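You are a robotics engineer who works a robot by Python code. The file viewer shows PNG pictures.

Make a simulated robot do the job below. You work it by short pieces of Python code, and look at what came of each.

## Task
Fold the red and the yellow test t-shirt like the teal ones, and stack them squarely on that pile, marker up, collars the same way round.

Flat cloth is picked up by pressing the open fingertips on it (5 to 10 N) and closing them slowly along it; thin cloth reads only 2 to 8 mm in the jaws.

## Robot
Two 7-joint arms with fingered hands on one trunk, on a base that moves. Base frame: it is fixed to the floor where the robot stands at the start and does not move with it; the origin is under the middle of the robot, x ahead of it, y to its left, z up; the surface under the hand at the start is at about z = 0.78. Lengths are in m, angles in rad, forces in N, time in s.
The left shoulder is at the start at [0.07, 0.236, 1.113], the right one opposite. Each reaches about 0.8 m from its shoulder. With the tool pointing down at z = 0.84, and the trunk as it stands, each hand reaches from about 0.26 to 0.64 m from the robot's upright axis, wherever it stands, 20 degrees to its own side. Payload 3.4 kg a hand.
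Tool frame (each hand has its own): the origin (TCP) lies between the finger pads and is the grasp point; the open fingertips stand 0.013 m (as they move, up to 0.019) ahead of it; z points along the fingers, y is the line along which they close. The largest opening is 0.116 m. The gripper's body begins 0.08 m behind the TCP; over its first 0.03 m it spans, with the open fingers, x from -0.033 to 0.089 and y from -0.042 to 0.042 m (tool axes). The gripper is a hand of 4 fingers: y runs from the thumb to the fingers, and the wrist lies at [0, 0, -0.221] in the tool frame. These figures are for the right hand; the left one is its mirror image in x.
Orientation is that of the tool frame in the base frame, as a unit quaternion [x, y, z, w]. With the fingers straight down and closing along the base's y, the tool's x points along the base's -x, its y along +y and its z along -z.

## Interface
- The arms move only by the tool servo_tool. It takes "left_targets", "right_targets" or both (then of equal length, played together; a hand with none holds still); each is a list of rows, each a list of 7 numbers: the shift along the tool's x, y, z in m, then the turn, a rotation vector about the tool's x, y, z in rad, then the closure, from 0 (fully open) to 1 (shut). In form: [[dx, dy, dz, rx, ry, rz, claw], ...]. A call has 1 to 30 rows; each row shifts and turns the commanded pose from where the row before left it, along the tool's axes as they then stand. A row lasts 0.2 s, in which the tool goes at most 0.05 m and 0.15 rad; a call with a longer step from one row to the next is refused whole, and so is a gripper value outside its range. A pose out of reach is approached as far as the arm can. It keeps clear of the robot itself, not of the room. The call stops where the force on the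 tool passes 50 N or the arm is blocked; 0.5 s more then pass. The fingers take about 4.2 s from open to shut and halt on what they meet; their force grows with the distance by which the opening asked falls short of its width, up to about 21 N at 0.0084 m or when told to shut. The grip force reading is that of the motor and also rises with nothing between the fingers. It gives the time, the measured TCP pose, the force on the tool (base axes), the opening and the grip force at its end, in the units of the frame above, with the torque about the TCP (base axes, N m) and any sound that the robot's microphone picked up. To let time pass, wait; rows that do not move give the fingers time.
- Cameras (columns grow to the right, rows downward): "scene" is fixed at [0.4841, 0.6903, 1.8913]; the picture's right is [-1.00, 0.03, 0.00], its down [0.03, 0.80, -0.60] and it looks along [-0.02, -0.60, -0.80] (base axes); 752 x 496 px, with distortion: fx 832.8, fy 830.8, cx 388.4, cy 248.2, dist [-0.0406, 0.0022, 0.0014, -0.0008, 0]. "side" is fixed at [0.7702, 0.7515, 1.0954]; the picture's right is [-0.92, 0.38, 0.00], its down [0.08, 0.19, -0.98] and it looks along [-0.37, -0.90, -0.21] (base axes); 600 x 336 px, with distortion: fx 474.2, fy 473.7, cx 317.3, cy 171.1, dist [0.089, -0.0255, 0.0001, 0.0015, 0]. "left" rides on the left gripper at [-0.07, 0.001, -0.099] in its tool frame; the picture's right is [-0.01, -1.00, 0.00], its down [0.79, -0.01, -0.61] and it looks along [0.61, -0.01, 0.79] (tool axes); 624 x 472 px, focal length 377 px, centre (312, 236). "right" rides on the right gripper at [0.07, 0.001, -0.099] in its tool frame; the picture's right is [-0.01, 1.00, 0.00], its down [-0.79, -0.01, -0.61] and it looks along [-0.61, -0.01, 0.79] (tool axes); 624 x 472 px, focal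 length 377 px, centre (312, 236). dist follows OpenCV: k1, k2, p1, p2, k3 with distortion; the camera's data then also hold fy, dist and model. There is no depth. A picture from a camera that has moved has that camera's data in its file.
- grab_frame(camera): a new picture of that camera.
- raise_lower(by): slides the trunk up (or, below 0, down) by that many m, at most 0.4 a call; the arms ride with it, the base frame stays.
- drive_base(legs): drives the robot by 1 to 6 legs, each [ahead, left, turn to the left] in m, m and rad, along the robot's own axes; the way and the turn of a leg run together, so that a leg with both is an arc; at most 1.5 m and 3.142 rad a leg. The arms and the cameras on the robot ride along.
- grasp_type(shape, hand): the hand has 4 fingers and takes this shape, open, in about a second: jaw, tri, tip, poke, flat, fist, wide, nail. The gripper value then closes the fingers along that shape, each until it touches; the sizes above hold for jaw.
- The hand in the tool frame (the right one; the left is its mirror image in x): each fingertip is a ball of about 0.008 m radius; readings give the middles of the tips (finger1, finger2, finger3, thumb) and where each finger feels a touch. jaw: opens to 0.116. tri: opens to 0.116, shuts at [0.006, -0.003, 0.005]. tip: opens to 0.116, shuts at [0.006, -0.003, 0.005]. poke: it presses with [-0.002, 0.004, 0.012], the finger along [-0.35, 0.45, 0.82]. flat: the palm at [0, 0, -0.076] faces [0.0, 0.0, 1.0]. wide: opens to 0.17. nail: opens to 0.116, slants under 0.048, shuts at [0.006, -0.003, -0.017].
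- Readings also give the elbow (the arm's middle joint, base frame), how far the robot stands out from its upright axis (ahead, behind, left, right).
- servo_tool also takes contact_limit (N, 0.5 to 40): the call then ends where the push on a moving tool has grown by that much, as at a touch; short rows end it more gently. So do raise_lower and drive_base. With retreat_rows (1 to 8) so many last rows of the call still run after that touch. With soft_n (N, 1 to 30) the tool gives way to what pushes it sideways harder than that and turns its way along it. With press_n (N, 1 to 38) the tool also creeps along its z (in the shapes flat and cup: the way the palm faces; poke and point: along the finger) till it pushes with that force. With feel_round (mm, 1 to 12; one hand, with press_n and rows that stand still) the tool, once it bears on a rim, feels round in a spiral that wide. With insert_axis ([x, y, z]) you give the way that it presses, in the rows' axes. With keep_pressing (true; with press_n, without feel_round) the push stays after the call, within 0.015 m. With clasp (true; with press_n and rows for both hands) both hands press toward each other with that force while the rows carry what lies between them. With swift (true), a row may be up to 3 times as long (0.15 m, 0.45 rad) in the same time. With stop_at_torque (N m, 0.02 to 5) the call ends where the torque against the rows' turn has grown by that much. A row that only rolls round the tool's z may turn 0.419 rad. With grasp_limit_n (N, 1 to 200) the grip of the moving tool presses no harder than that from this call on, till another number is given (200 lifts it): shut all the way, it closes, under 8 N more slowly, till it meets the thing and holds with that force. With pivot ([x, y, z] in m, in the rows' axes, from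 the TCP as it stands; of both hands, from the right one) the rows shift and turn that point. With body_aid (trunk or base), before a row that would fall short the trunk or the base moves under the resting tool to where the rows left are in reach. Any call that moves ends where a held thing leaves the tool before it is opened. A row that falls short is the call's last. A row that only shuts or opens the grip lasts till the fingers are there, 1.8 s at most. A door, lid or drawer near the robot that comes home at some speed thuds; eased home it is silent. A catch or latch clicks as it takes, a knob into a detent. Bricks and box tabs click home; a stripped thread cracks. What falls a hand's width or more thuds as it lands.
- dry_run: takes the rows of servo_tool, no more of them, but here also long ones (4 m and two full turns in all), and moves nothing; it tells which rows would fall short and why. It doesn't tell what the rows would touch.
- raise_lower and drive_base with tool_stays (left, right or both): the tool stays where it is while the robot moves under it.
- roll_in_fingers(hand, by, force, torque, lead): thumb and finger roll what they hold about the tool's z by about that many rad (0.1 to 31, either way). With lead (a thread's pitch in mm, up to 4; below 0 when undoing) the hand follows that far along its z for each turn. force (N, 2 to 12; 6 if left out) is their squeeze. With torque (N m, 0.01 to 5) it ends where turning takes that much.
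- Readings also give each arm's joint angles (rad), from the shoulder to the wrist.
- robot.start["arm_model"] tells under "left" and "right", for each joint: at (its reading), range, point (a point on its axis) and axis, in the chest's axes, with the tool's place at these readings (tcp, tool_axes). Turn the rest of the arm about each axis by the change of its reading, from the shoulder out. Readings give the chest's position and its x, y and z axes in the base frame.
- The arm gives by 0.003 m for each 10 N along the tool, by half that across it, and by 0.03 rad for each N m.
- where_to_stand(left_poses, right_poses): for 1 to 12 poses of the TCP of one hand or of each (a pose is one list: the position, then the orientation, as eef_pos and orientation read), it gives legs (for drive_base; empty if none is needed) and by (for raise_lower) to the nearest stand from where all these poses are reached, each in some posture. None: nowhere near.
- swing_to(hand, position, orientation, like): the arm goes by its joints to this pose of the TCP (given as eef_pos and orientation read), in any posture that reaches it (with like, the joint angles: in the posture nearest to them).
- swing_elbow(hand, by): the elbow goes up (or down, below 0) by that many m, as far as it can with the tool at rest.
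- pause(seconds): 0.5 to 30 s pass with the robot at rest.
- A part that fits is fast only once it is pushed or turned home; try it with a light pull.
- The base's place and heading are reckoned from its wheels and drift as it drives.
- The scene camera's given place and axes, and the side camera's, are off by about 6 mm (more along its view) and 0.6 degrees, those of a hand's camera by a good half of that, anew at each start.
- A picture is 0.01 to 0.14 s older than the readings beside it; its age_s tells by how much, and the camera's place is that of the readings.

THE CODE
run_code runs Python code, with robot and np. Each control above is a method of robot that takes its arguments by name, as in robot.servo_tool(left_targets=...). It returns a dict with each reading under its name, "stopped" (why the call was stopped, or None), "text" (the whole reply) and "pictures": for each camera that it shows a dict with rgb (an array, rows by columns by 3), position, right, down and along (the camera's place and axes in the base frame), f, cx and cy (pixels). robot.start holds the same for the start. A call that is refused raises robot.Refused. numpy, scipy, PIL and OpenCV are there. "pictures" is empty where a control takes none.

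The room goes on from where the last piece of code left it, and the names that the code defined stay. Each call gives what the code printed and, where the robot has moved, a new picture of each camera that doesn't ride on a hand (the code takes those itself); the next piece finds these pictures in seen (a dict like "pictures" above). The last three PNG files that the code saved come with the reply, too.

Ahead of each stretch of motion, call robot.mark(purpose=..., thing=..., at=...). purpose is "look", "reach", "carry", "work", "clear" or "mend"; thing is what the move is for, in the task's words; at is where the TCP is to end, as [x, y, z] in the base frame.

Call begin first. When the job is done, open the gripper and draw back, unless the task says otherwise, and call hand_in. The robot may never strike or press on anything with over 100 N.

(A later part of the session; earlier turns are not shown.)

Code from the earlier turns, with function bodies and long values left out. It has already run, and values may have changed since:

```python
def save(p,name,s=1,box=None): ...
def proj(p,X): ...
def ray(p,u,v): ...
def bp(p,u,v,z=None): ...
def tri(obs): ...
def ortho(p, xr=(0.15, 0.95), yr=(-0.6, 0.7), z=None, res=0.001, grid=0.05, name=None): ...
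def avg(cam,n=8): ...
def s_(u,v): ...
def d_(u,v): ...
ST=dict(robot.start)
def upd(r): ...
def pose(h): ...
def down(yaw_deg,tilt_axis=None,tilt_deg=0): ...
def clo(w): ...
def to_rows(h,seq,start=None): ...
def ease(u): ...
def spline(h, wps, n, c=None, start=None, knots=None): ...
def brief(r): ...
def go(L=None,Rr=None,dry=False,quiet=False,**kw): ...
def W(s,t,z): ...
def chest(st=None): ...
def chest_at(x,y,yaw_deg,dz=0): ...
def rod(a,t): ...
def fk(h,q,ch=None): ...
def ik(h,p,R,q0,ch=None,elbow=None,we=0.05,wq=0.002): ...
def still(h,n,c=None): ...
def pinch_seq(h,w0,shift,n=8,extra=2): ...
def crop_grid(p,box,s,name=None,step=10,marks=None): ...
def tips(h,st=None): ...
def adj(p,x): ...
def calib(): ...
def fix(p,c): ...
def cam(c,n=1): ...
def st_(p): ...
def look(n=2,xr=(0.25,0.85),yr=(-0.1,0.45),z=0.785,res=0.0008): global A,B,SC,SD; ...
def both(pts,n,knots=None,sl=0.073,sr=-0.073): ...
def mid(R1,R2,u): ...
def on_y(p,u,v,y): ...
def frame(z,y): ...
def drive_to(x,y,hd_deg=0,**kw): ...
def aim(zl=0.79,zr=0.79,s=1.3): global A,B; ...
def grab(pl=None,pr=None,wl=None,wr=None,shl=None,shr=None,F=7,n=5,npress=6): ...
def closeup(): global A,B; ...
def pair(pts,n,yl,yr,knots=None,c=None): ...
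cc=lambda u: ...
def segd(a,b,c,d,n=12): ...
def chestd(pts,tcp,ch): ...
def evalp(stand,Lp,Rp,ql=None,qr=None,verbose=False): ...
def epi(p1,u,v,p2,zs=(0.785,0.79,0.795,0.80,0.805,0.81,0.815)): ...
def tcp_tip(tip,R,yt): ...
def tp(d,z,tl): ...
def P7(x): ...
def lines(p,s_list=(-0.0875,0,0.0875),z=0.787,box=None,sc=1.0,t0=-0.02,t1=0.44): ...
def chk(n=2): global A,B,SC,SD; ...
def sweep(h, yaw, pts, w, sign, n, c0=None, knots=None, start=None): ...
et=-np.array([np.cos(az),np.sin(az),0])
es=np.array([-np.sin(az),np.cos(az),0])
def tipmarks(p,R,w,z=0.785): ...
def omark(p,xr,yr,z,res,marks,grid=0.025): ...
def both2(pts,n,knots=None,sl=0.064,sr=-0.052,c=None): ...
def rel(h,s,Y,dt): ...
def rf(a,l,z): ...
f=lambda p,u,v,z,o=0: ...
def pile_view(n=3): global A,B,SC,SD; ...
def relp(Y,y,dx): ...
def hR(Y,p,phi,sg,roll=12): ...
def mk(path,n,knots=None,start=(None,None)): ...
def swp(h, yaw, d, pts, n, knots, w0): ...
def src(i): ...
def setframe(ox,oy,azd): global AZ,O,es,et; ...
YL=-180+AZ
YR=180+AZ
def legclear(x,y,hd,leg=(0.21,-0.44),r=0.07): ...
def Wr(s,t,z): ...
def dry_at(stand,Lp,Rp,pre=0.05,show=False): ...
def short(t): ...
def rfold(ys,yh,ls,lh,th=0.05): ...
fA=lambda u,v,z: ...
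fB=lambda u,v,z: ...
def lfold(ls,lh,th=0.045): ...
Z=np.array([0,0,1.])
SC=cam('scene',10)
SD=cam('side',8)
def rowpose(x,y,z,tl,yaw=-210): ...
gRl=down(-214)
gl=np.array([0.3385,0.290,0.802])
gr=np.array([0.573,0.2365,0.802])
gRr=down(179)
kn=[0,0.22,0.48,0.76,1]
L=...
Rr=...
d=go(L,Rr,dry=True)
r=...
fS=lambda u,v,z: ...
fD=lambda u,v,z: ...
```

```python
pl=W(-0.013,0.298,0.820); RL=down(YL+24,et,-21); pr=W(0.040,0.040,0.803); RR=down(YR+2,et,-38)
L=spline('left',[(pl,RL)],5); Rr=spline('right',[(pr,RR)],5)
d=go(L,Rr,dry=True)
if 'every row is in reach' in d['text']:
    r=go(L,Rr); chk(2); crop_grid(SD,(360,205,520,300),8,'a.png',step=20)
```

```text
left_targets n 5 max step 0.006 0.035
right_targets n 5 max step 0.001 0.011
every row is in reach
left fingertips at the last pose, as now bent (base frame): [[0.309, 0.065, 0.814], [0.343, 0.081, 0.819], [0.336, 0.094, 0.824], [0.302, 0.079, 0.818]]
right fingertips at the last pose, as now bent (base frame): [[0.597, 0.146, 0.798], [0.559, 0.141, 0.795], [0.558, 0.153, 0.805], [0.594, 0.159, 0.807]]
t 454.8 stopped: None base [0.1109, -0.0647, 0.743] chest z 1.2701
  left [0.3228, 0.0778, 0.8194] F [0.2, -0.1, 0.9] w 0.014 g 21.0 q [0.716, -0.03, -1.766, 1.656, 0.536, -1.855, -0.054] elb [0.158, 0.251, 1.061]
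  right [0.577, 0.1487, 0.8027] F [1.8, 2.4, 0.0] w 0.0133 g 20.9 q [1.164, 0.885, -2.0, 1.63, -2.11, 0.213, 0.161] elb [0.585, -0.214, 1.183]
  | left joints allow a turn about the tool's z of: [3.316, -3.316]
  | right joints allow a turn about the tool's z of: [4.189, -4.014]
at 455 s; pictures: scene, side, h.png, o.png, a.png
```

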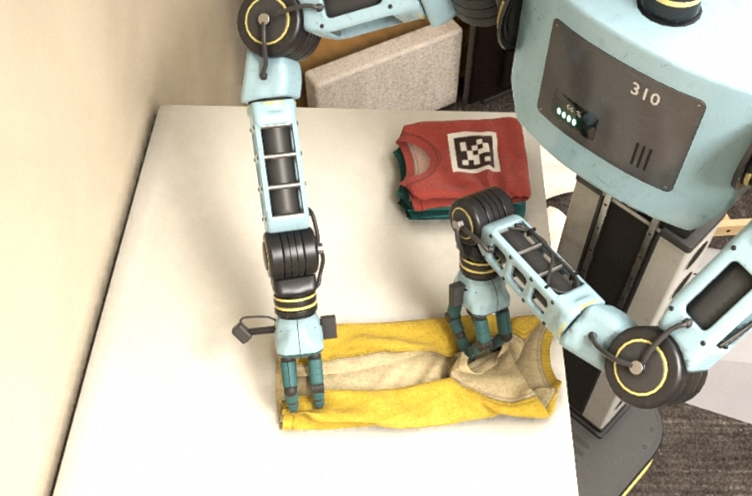

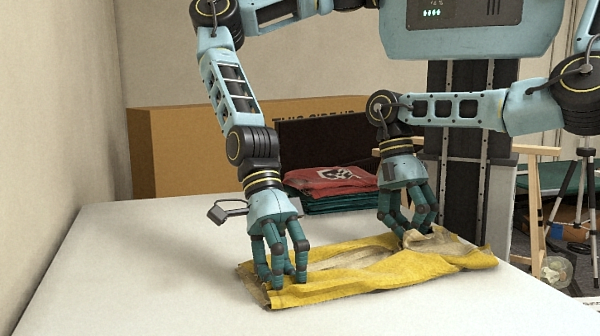

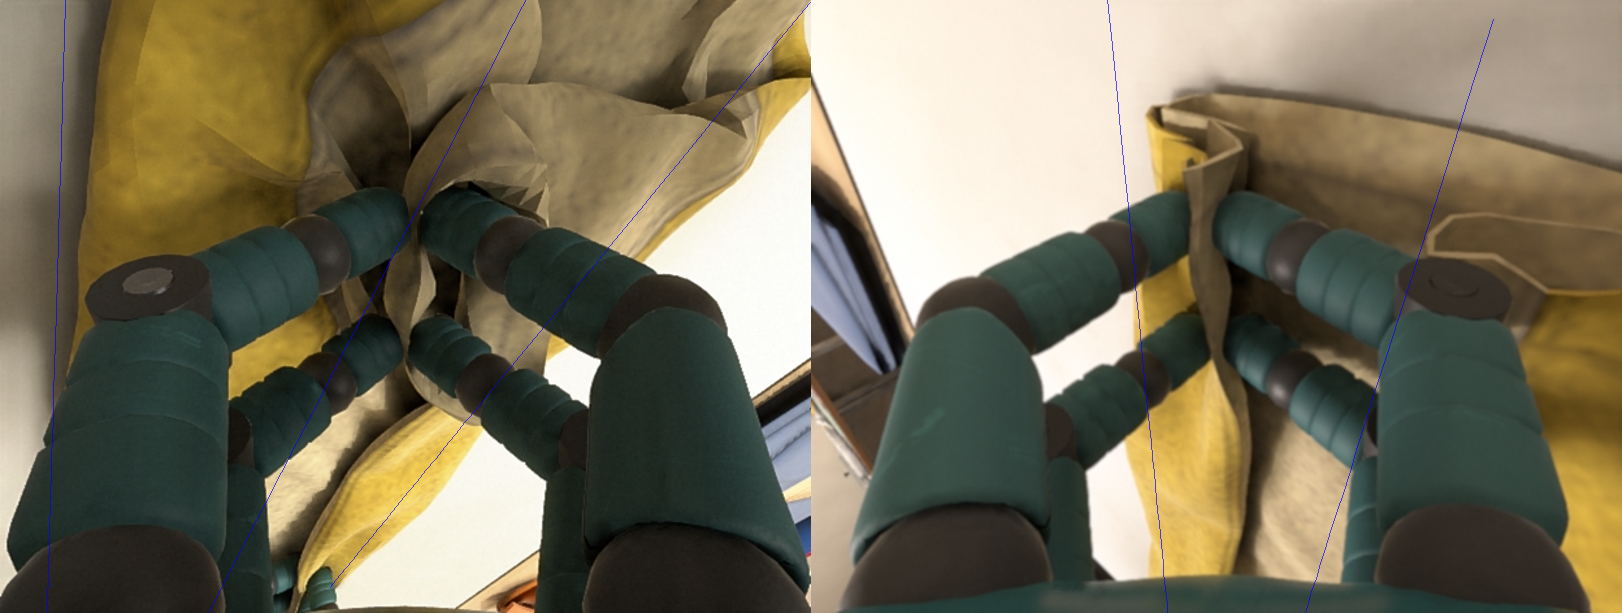

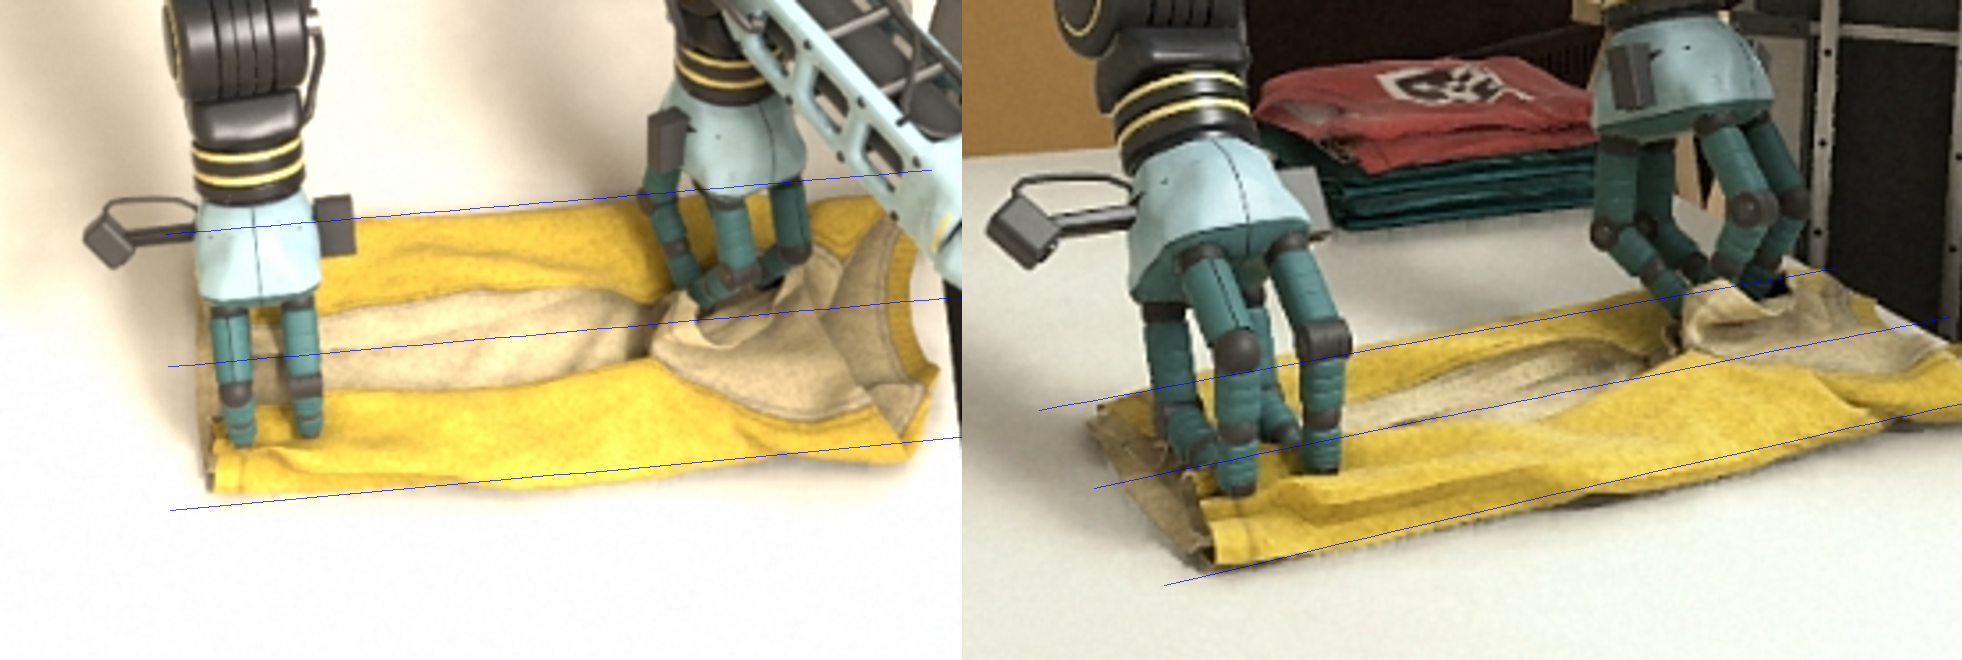

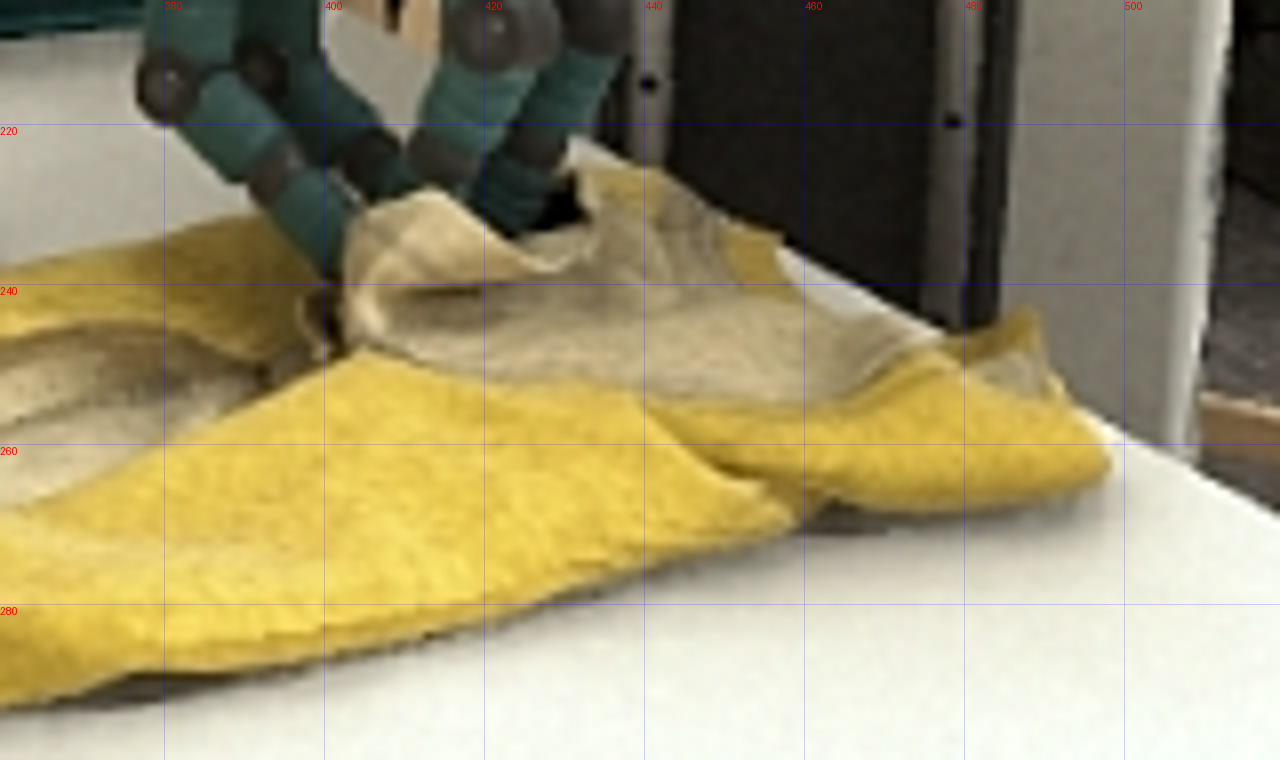

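```python
L=[(pl+Z*0.001,down(YL+24,et,-20),clo(0.008)),(pl+Z*0.001,down(YL+24,et,-17),clo(0.017)),(pl+Z*0.000,down(YL+24,et,-13),clo(0.025))]
Rr=[(pr+Z*0.002,RR,clo(0.008)),(pr+Z*0.004,RR,clo(0.016)),(pr-es*0.004+Z*0.006,RR,clo(0.022))]
L+=spline('left',[(W(-0.03,0.294,0.816),down(YL+23,et,-2)),(W(-0.058,0.288,0.818),down(YL+22,et,6)),(W(-0.064,0.287,0.85),down(YL+20,et,4))],10,start=L[-1][:2],c=clo(0.028),knots=[0,0.35,0.7,1])
Rr+=spline('right',[(pr-es*0.018+Z*0.010,down(YR+2,et,-29)),(pr-es*0.032+Z*0.02,down(YR,et,-18)),(pr-es*0.036+Z*0.055,down(YR-3,et,-6))],10,start=Rr[-1][:2],c=clo(0.025))
d=go(L,Rr,dry=True)
if 'every row is in reach' in d['text']:
    robot.mark(purpose="clear",thing="yellow test t-shirt",at=[float(v) for v in L[-1][0]])
    r=go(L,Rr); chk(3); crop_grid(SD,(340,205,520,310),7,'a.png',step=20)
```

```text
left_targets n 13 max step 0.014 0.074
right_targets n 13 max step 0.01 0.089
every row is in reach
left fingertips at the last pose, as now bent (base frame): [[0.323, 0.016, 0.85], [0.358, 0.03, 0.849], [0.352, 0.044, 0.848], [0.317, 0.03, 0.848]]
right fingertips at the last pose, as now bent (base frame): [[0.599, 0.106, 0.856], [0.561, 0.103, 0.855], [0.561, 0.119, 0.856], [0.598, 0.122, 0.857]]
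t 462.4 stopped: None base [0.1109, -0.0647, 0.743] chest z 1.2706
  left [0.3383, 0.0282, 0.8502] F [0.0, -1.0, -0.4] w 0.0296 g 0.1 q [0.712, 0.086, -1.592, 1.81, 0.749, -1.614, -0.206] elb [0.141, 0.277, 1.062]
  right [0.5799, 0.1118, 0.8577] F [0.0, 0.4, -0.4] w 0.025 g 0.2 q [1.492, 0.77, -2.079, 1.724, -1.756, 0.923, 0.182] elb [0.598, -0.17, 1.24]
  | left joints allow a turn about the tool's z of: [3.142, -3.142]
  | right joints allow a turn about the tool's z of: [2.793, -3.142]
at 462 s; pictures: scene, side, h.png, o.png, a.png
```

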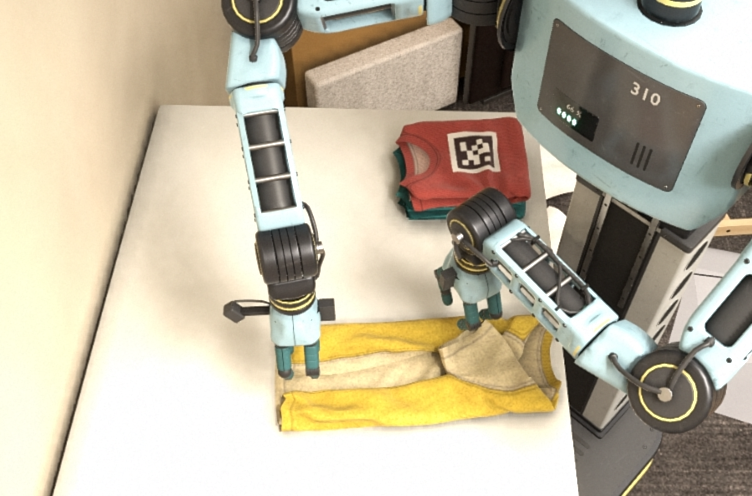

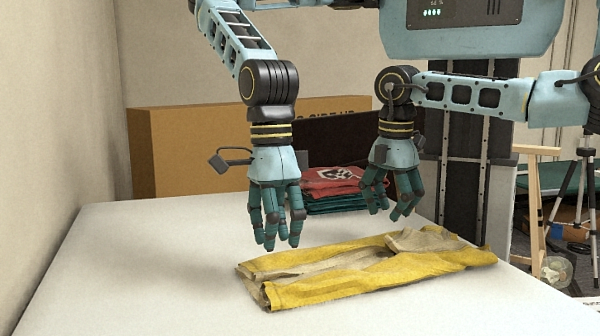

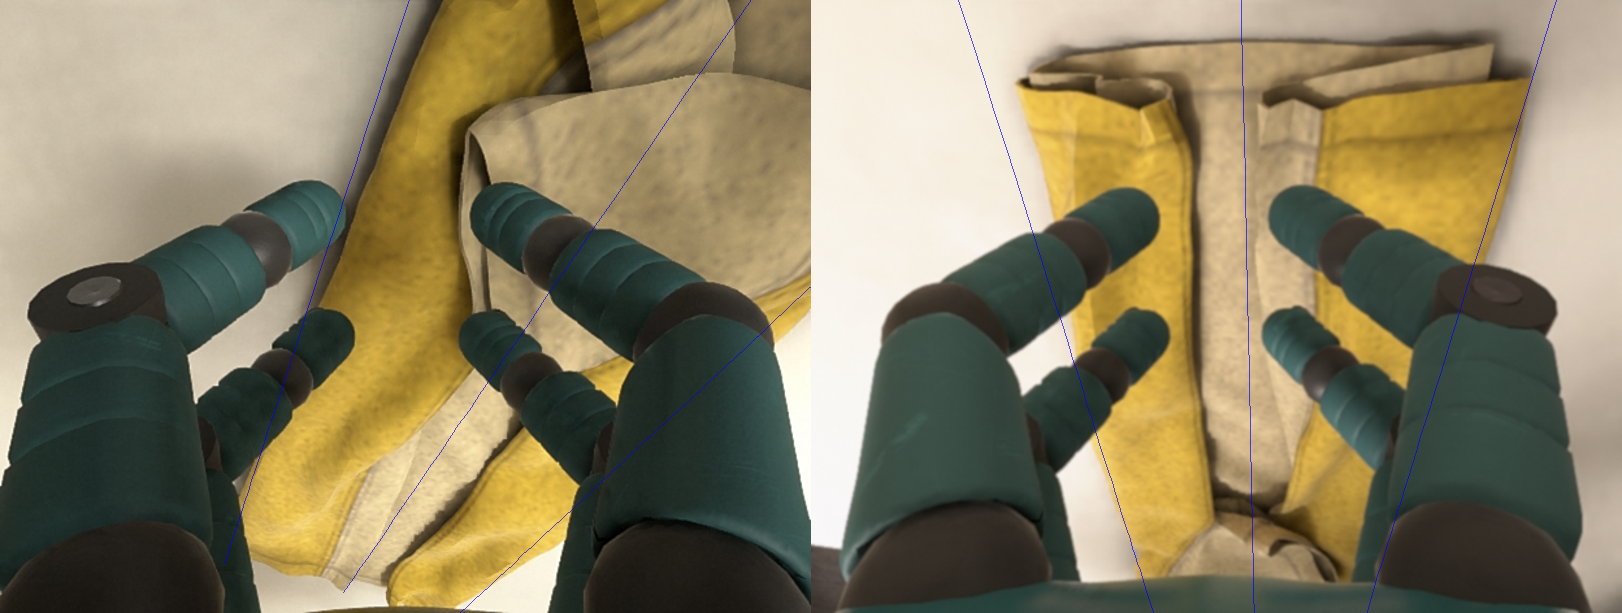

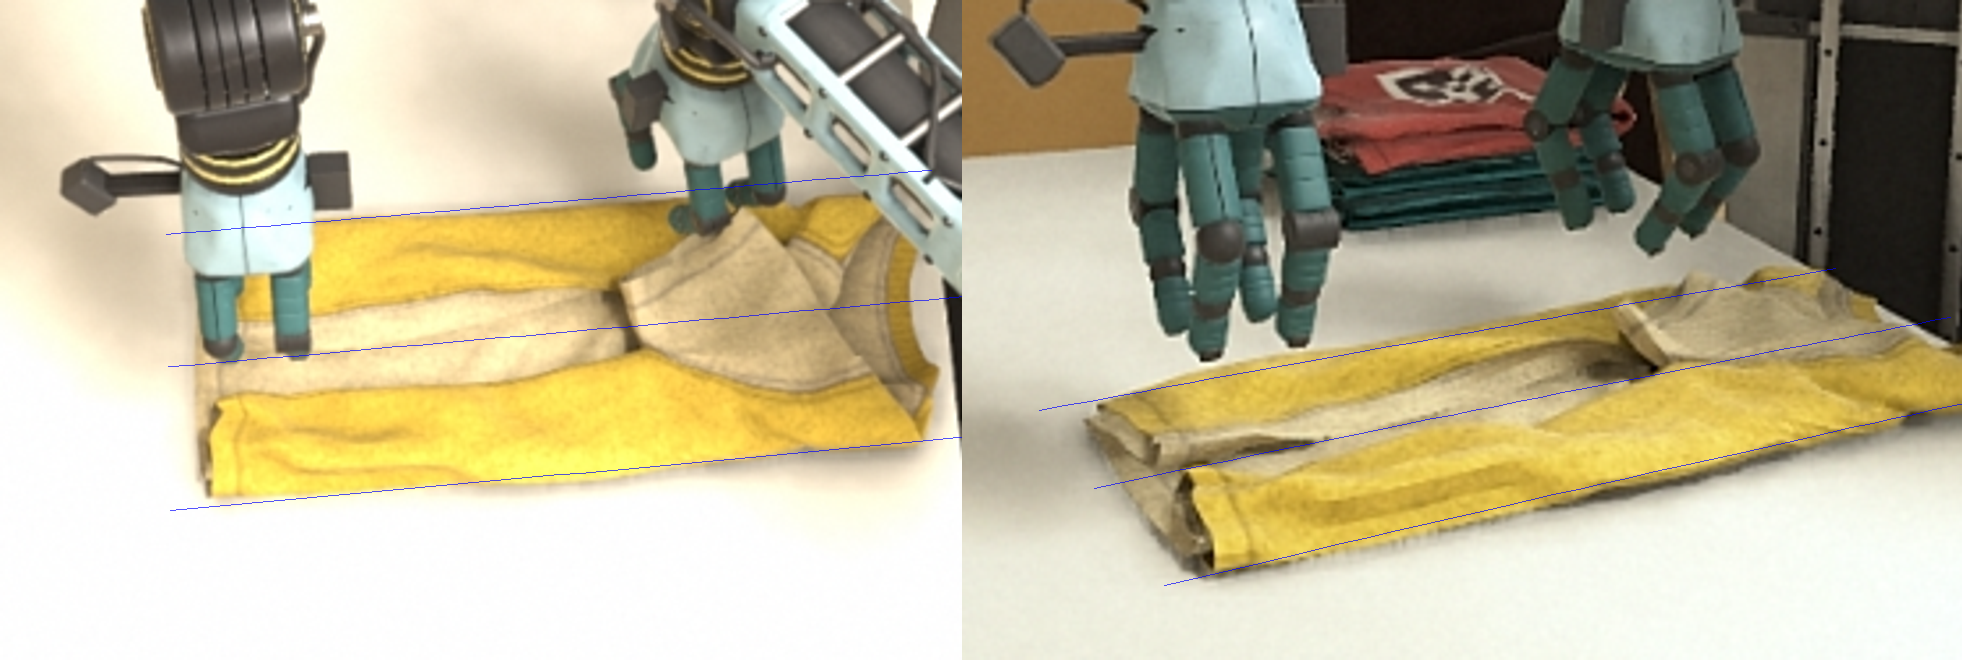

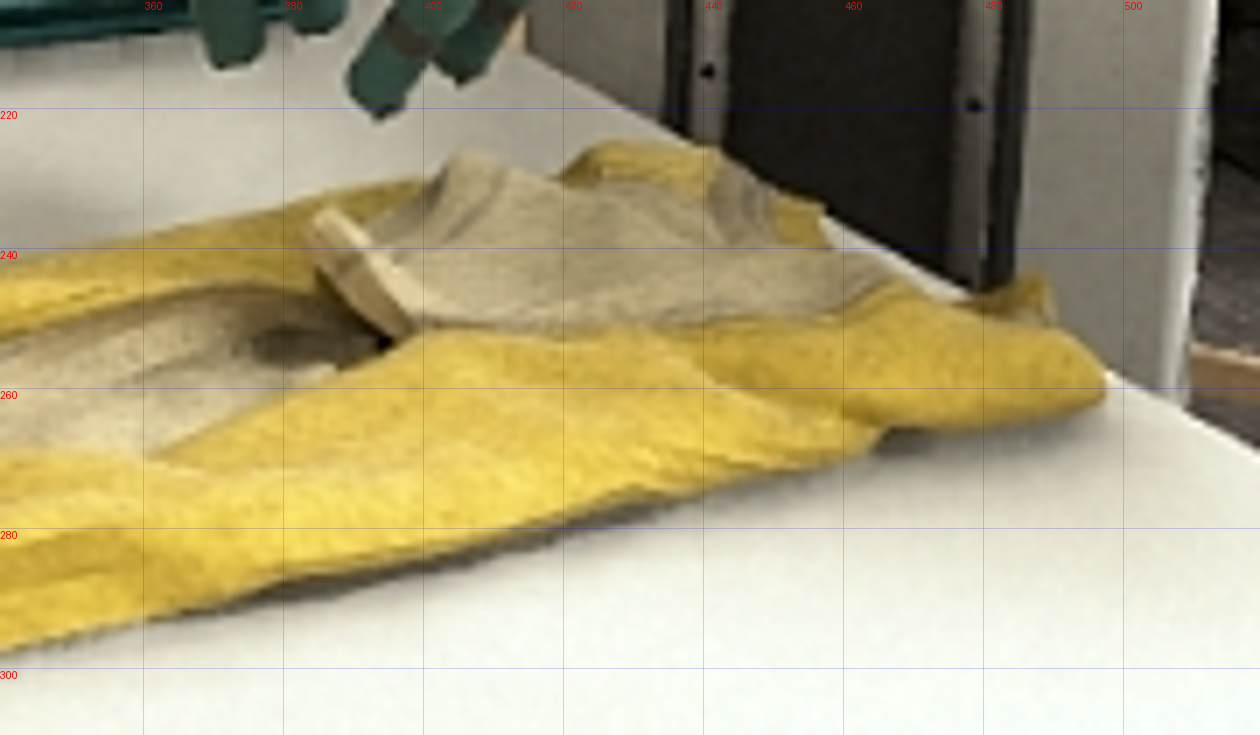

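```python
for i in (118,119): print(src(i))
robot.mark(purpose="reach",thing="yellow test t-shirt, hem",at=[0.612,0.11,0.80])
r=drive_to(0.088,0.09,2.2)
SC=cam('scene',6);SD=cam('side',4);B=cam('right',3);A=cam('left',3)
ortho(SC,xr=(0.17,0.67),yr=(-0.05,0.27),z=0.79,res=0.0005,grid=0.025,name='o.png')
save(np.hstack([lines(A,sc=1.3),lines(B,sc=1.3)]),'h.png')
```

```text
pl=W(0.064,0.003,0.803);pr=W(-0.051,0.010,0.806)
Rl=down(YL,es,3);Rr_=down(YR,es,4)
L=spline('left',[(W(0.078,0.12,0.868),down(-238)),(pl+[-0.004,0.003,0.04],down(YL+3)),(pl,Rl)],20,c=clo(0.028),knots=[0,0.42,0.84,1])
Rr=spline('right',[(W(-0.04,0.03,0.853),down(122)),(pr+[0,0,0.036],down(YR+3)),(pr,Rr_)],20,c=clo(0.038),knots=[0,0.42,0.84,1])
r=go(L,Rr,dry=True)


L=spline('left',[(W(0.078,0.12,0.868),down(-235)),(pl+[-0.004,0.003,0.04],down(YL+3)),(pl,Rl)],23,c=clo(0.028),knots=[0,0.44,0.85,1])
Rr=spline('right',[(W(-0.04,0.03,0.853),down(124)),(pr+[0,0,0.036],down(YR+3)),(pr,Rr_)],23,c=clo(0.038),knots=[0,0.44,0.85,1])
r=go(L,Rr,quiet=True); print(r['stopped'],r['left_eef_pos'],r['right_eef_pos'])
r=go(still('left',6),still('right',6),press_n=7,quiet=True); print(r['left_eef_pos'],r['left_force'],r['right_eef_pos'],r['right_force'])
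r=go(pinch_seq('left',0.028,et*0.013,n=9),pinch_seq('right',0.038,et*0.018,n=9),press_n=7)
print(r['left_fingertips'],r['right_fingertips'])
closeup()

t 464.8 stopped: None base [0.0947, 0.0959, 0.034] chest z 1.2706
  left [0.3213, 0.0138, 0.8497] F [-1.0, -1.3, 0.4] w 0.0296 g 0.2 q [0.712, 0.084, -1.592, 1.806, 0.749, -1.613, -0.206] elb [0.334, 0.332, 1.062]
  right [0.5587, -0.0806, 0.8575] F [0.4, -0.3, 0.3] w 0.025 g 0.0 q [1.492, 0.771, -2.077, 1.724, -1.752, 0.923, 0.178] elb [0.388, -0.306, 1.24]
at 465 s; pictures: scene, side, o.png, h.png
```

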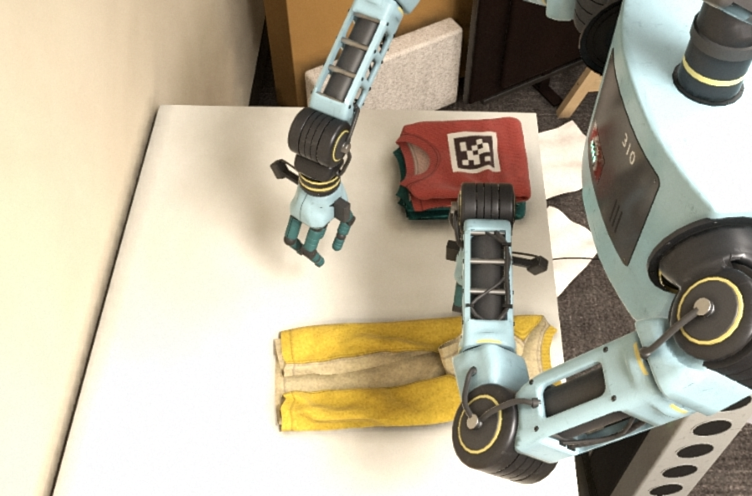

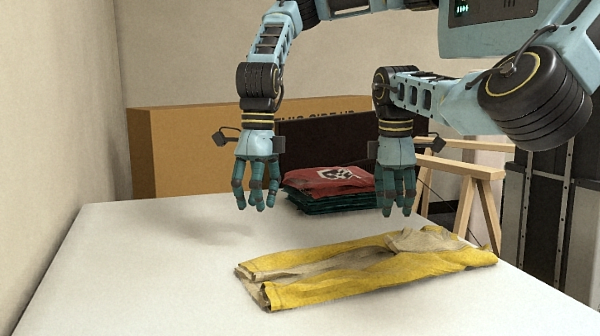

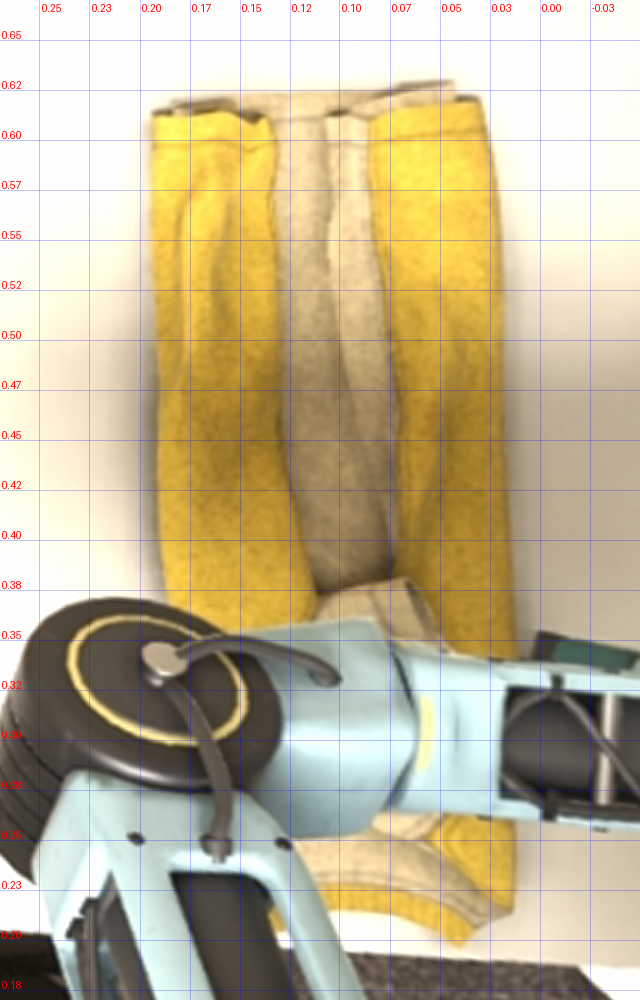

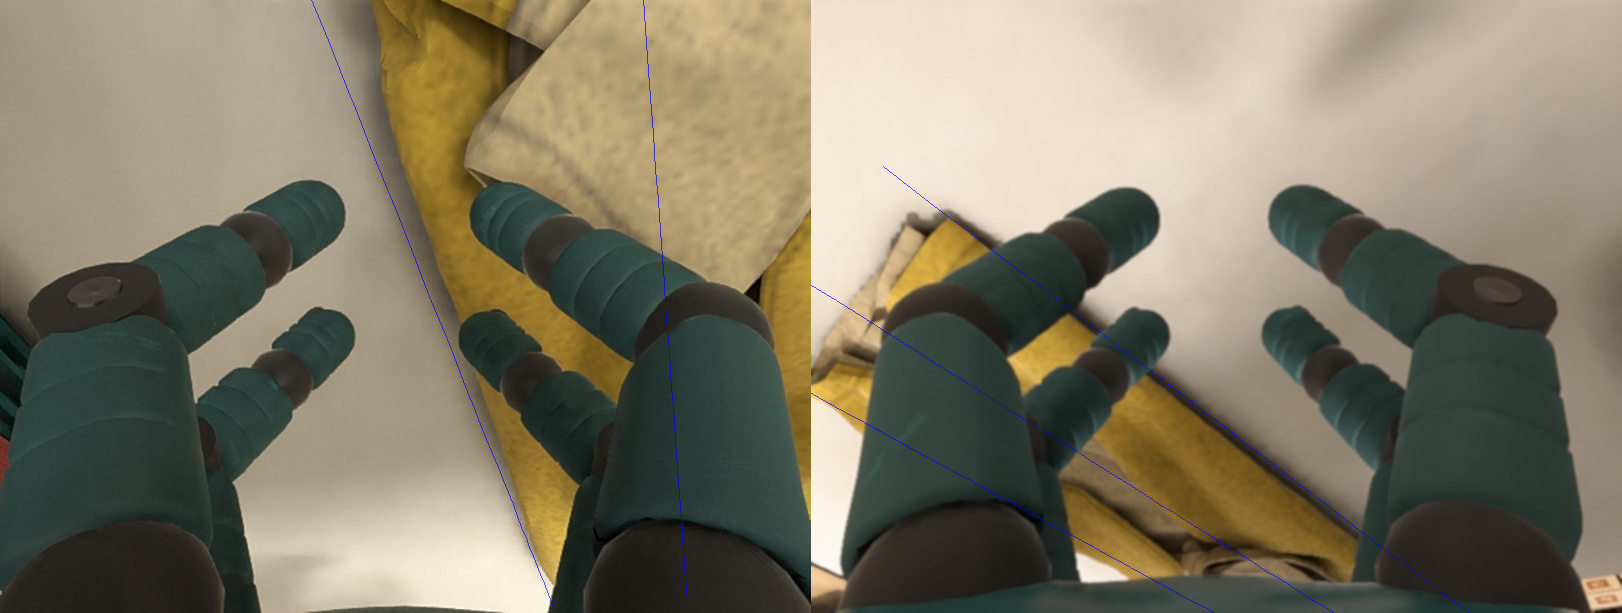

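```python
setframe(0.62,0.111,2.3); YL=-270+AZ; YR=90+AZ
pl=W(0.058,0.010,0.838); pr=W(-0.058,0.008,0.838)
Rl=down(YL,es,3); Rr_=down(YR,es,3)
L=spline('left',[(W(0.045,0.16,0.868),down(-232)),(pl,Rl)],19,c=clo(0.035),knots=[0,0.5,1])
Rr=spline('right',[(W(-0.11,0.025,0.856),down(116)),(pr,Rr_)],19,c=clo(0.035),knots=[0,0.5,1])
d=go(L,Rr,dry=True)
if 'every row is in reach' in d['text']:
    r=go(L,Rr); aim(0.79,0.79)
```

```text
left_targets n 19 max step 0.028 0.104
right_targets n 19 max step 0.013 0.072
every row is in reach
left fingertips at the last pose, as now bent (base frame): [[0.585, 0.188, 0.834], [0.586, 0.15, 0.834], [0.631, 0.152, 0.833], [0.629, 0.19, 0.833]]
right fingertips at the last pose, as now bent (base frame): [[0.594, 0.033, 0.834], [0.593, 0.071, 0.834], [0.635, 0.073, 0.832], [0.636, 0.036, 0.832]]
t 470.1 stopped: None base [0.0947, 0.0959, 0.034] chest z 1.2706
  left [0.6078, 0.1698, 0.8384] F [-1.5, -0.2, 0.5] w 0.0359 g 0.0 q [1.1, 0.201, -1.497, 1.026, 1.22, -1.347, -2.281] elb [0.399, 0.367, 1.148]
  right [0.615, 0.0531, 0.8381] F [-0.5, -0.5, -0.3] w 0.0343 g 0.1 q [1.326, 0.154, -1.922, 1.0, -1.536, 1.145, 0.867] elb [0.435, -0.146, 1.195]
  | left joints allow a turn about the tool's z of: [0.698, -5.76]
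  | right joints allow a turn about the tool's z of: [2.094, -3.84]
at 470 s; pictures: scene, side, h.png
```

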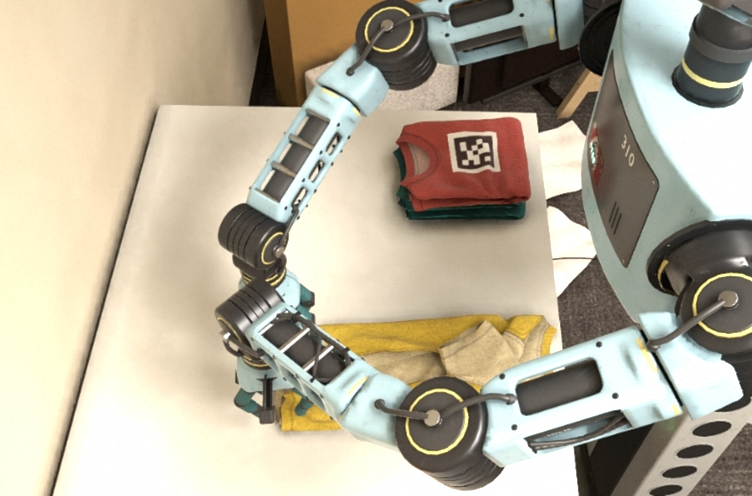

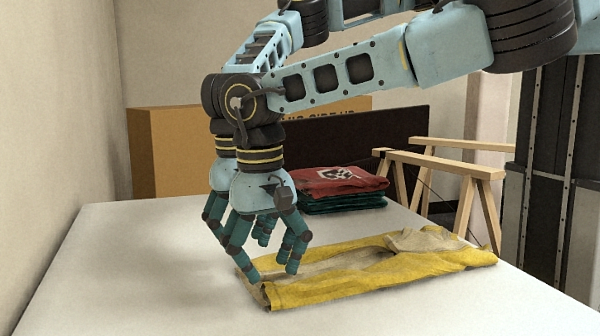

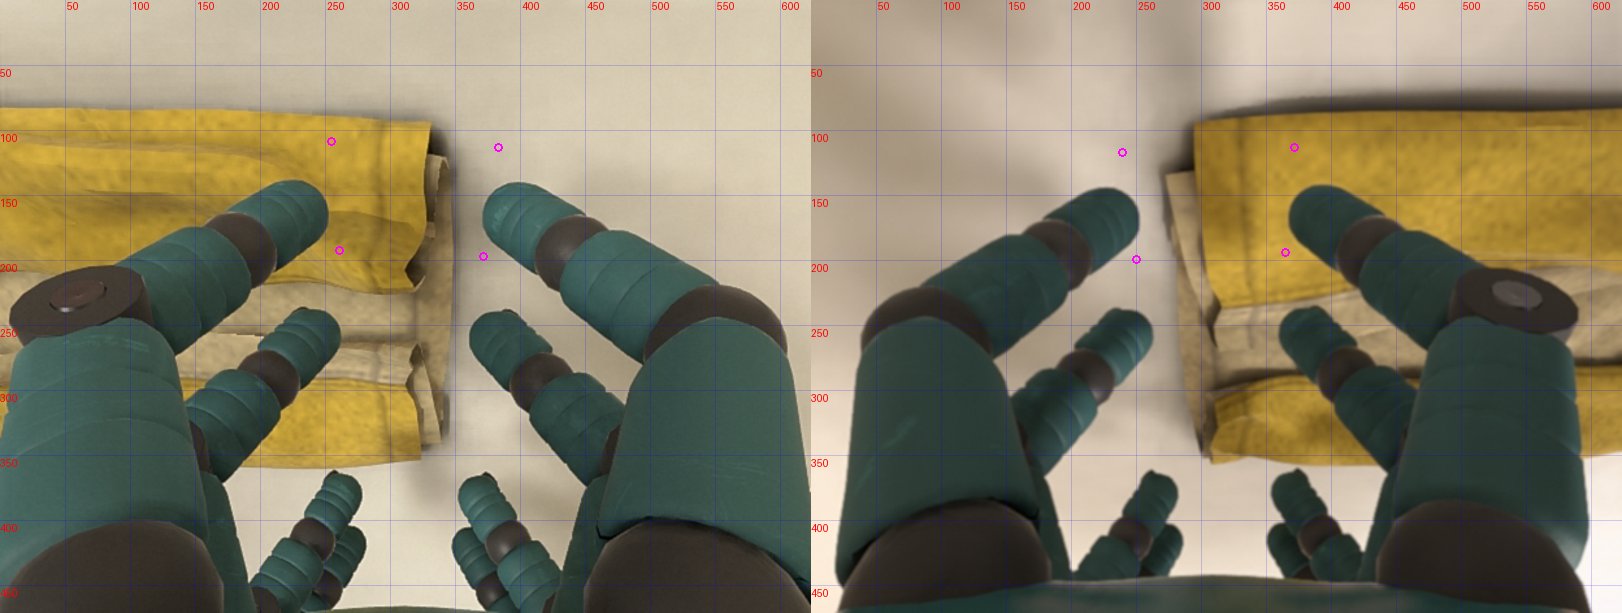

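```python
pl=W(0.0575,0.013,0.803); pr=W(-0.0585,0.010,0.803)
L=spline('left',[(pl,Rl)],5); Rr=spline('right',[(pr,Rr_)],5)
r=go(L,Rr,quiet=True); print(r['stopped'],r['left_force'],r['right_force'])
r=go(still('left',6),still('right',6),press_n=7,quiet=True); print(r['left_eef_pos'],r['left_force'],r['right_eef_pos'],r['right_force'])
print(tips('left').round(4),tips('right').round(4))
if r['left_eef_pos'][2]<0.7995 and r['right_eef_pos'][2]<0.7995:
    r=go(pinch_seq('left',0.035,et*0.016,n=9),pinch_seq('right',0.035,et*0.016,n=9),press_n=7)
    print(r['left_fingertips'],r['right_fingertips'])
closeup(); print(st_(pose('left')[0]),st_(pose('right')[0]))
```

```text
None [-1.1, -1.3, 1.4] [-0.1, -0.2, 0.5]
[0.6039, 0.1683, 0.7951] [-1.2, 0.7, 7.0] [0.6114, 0.0521, 0.7958] [1.5, -1.6, 6.4]
[[0.5778 0.1863 0.7929]
 [0.5796 0.1483 0.792 ]
 [0.6294 0.1502 0.7894]
 [0.6281 0.1884 0.79  ]] [[0.586  0.0323 0.792 ]
 [0.5848 0.0699 0.7917]
 [0.6364 0.0724 0.7898]
 [0.6381 0.0345 0.7892]]
t 475.3 stopped: None base [0.0948, 0.096, 0.034] chest z 1.2707
  left [0.5887, 0.167, 0.7934] F [1.1, -1.5, 7.6] w 0.0144 g 21.0 q [1.016, 0.178, -1.518, 0.983, 1.169, -1.262, -2.278] elb [0.388, 0.36, 1.127]
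  right [0.5956, 0.0511, 0.7938] F [1.7, 0.3, 6.7] w 0.0121 g 20.3 q [1.236, 0.133, -1.948, 0.953, -1.566, 1.073, 0.864] elb [0.427, -0.141, 1.171]
  | left joints allow a turn about the tool's z of: [0.698, -5.76]
  | right joints allow a turn about the tool's z of: [2.094, -3.84]
[[-0.019, 0.0073, 0.001], [0.0193, 0.0081, 0.0015], [0.0183, -0.0091, 0.0008], [-0.0191, -0.0096, 0.0025]] [[0.0188, 0.0055, 0.0009], [-0.0186, 0.0069, 0.0022], [-0.0189, -0.0084, 0.0017], [0.0193, -0.0101, 0.0034]]
[0.0572 0.029  0.7934] [-0.0589  0.0268  0.7938]
at 476 s; pictures: scene, side, h.png
```

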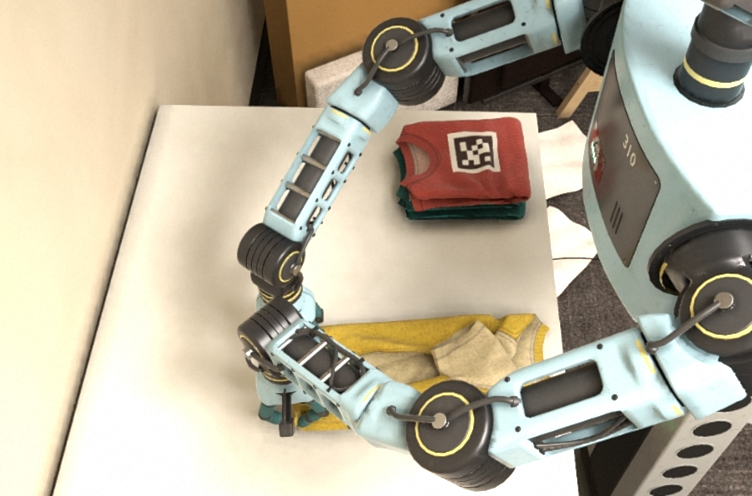

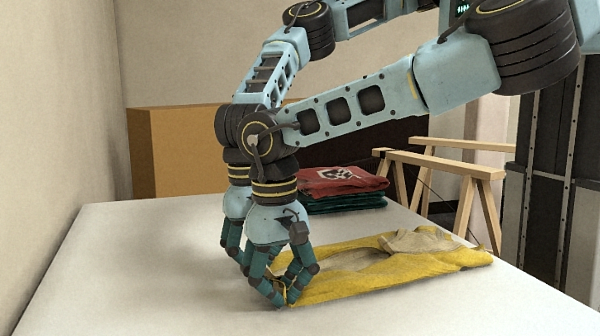

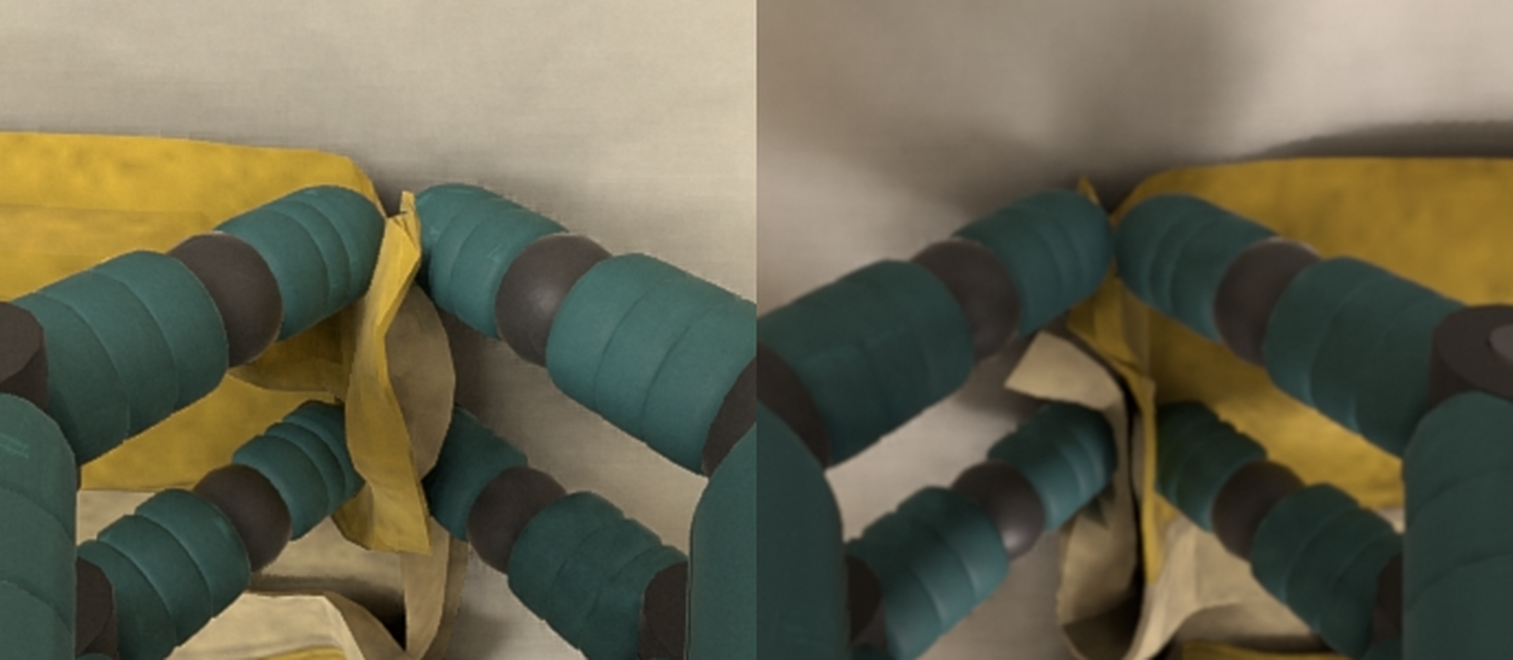

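```python
SC=cam('scene',2);SD=cam('side',2)
print('collar R tip',st_(bp(SC,547,329,0.79)),'shoulder R',st_(bp(SC,537,316,0.79)),'SD shoulder L',st_(bp(SD,493,262,0.786)))
robot.mark(purpose="work",thing="yellow test t-shirt, fold hem up to the shoulders",at=[float(v) for v in W(0,0.366,0.816)])
dt_r=-0.002; sl,sr=0.0575,-0.0585
L,Rr=both2([(0.046,0.86,-3),(0.11,0.92,-12)],9,sl=sl,sr=sr)
r=go(L,Rr)
if r['stopped'] is None and min(r['left_width'],r['right_width'])>0.009:
    bx,by,th=ST['robot x, y, heading']
    r=drive_to(bx+et[0]*0.17,by+et[1]*0.17,np.degrees(th))
    print(st_(pose('left')[0]),st_(pose('right')[0]))
    L,Rr=both2([(0.325,0.885,-24),(0.348,0.833,-34)],9,sl=sl,sr=sr)
    d=go(L,Rr,dry=True)
    if 'every row is in reach' in d['text']:
        r=go(L,Rr)
chk(2); crop_grid(SD,(325,205,515,305),8,'c.png',step=10)
```

```text
collar R tip [-0.0551  0.4116  0.79  ] shoulder R [-0.0795  0.4004  0.79  ] SD shoulder L [0.0798 0.387  0.786 ]
t 477.8 stopped: None base [0.0948, 0.0959, 0.034] chest z 1.2706
  left [0.5069, 0.1646, 0.9175] F [-0.2, -1.2, 1.3] w 0.0133 g 20.8 q [1.11, 0.531, -1.534, 1.939, 0.925, -1.508, -1.714] elb [0.376, 0.453, 1.16]
  right [0.5128, 0.0493, 0.9171] F [1.1, 0.0, 0.0] w 0.0117 g 20.5 q [1.585, 0.447, -2.021, 1.939, -1.958, 1.157, 1.609] elb [0.431, -0.227, 1.262]
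  | left joints allow a turn about the tool's z of: [1.396, -5.585]
  | right joints allow a turn about the tool's z of: [2.094, -4.712]
t 480.1 stopped: None base [-0.0818, 0.0881, 0.029] chest z 1.2706
  left [0.3309, 0.1586, 0.9173] F [-0.8, -0.7, 1.0] w 0.0133 g 21.4 q [1.11, 0.531, -1.536, 1.941, 0.918, -1.506, -1.71] elb [0.199, 0.447, 1.16]
  right [0.3365, 0.0434, 0.9168] F [0.3, 0.1, 0.1] w 0.0117 g 20.5 q [1.585, 0.447, -2.023, 1.943, -1.963, 1.159, 1.613] elb [0.254, -0.232, 1.262]
[0.0592 0.287  0.9173] [-0.0562  0.286   0.9168]
left_targets n 9 max step 0.019 0.068
right_targets n 9 max step 0.018 0.067
every row is in reach
left fingertips at the last pose, as now bent (base frame): [[0.264, 0.173, 0.829], [0.265, 0.135, 0.827], [0.279, 0.136, 0.837], [0.278, 0.174, 0.837]]
right fingertips at the last pose, as now bent (base frame): [[0.274, 0.02, 0.829], [0.271, 0.058, 0.827], [0.286, 0.058, 0.836], [0.287, 0.02, 0.836]]
t 483.2 stopped: None base [-0.0818, 0.0881, 0.029] chest z 1.271
  left [0.2693, 0.1546, 0.8332] F [0.6, -0.5, 1.4] w 0.0129 g 21.0 q [0.888, 0.503, -1.885, 2.044, 0.134, -1.489, -1.297] elb [0.165, 0.44, 1.105]
  right [0.2771, 0.039, 0.8327] F [1.8, 0.8, 1.6] w 0.0109 g 20.2 q [1.318, 0.307, -2.292, 2.053, -2.784, 1.361, 2.224] elb [0.249, -0.2, 1.186]
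  | left joints allow a turn about the tool's z of: [2.443, -5.411]
  | right joints allow a turn about the tool's z of: [0.873, -5.585]
at 483 s; pictures: scene, side, h.png, o.png, c.png
```

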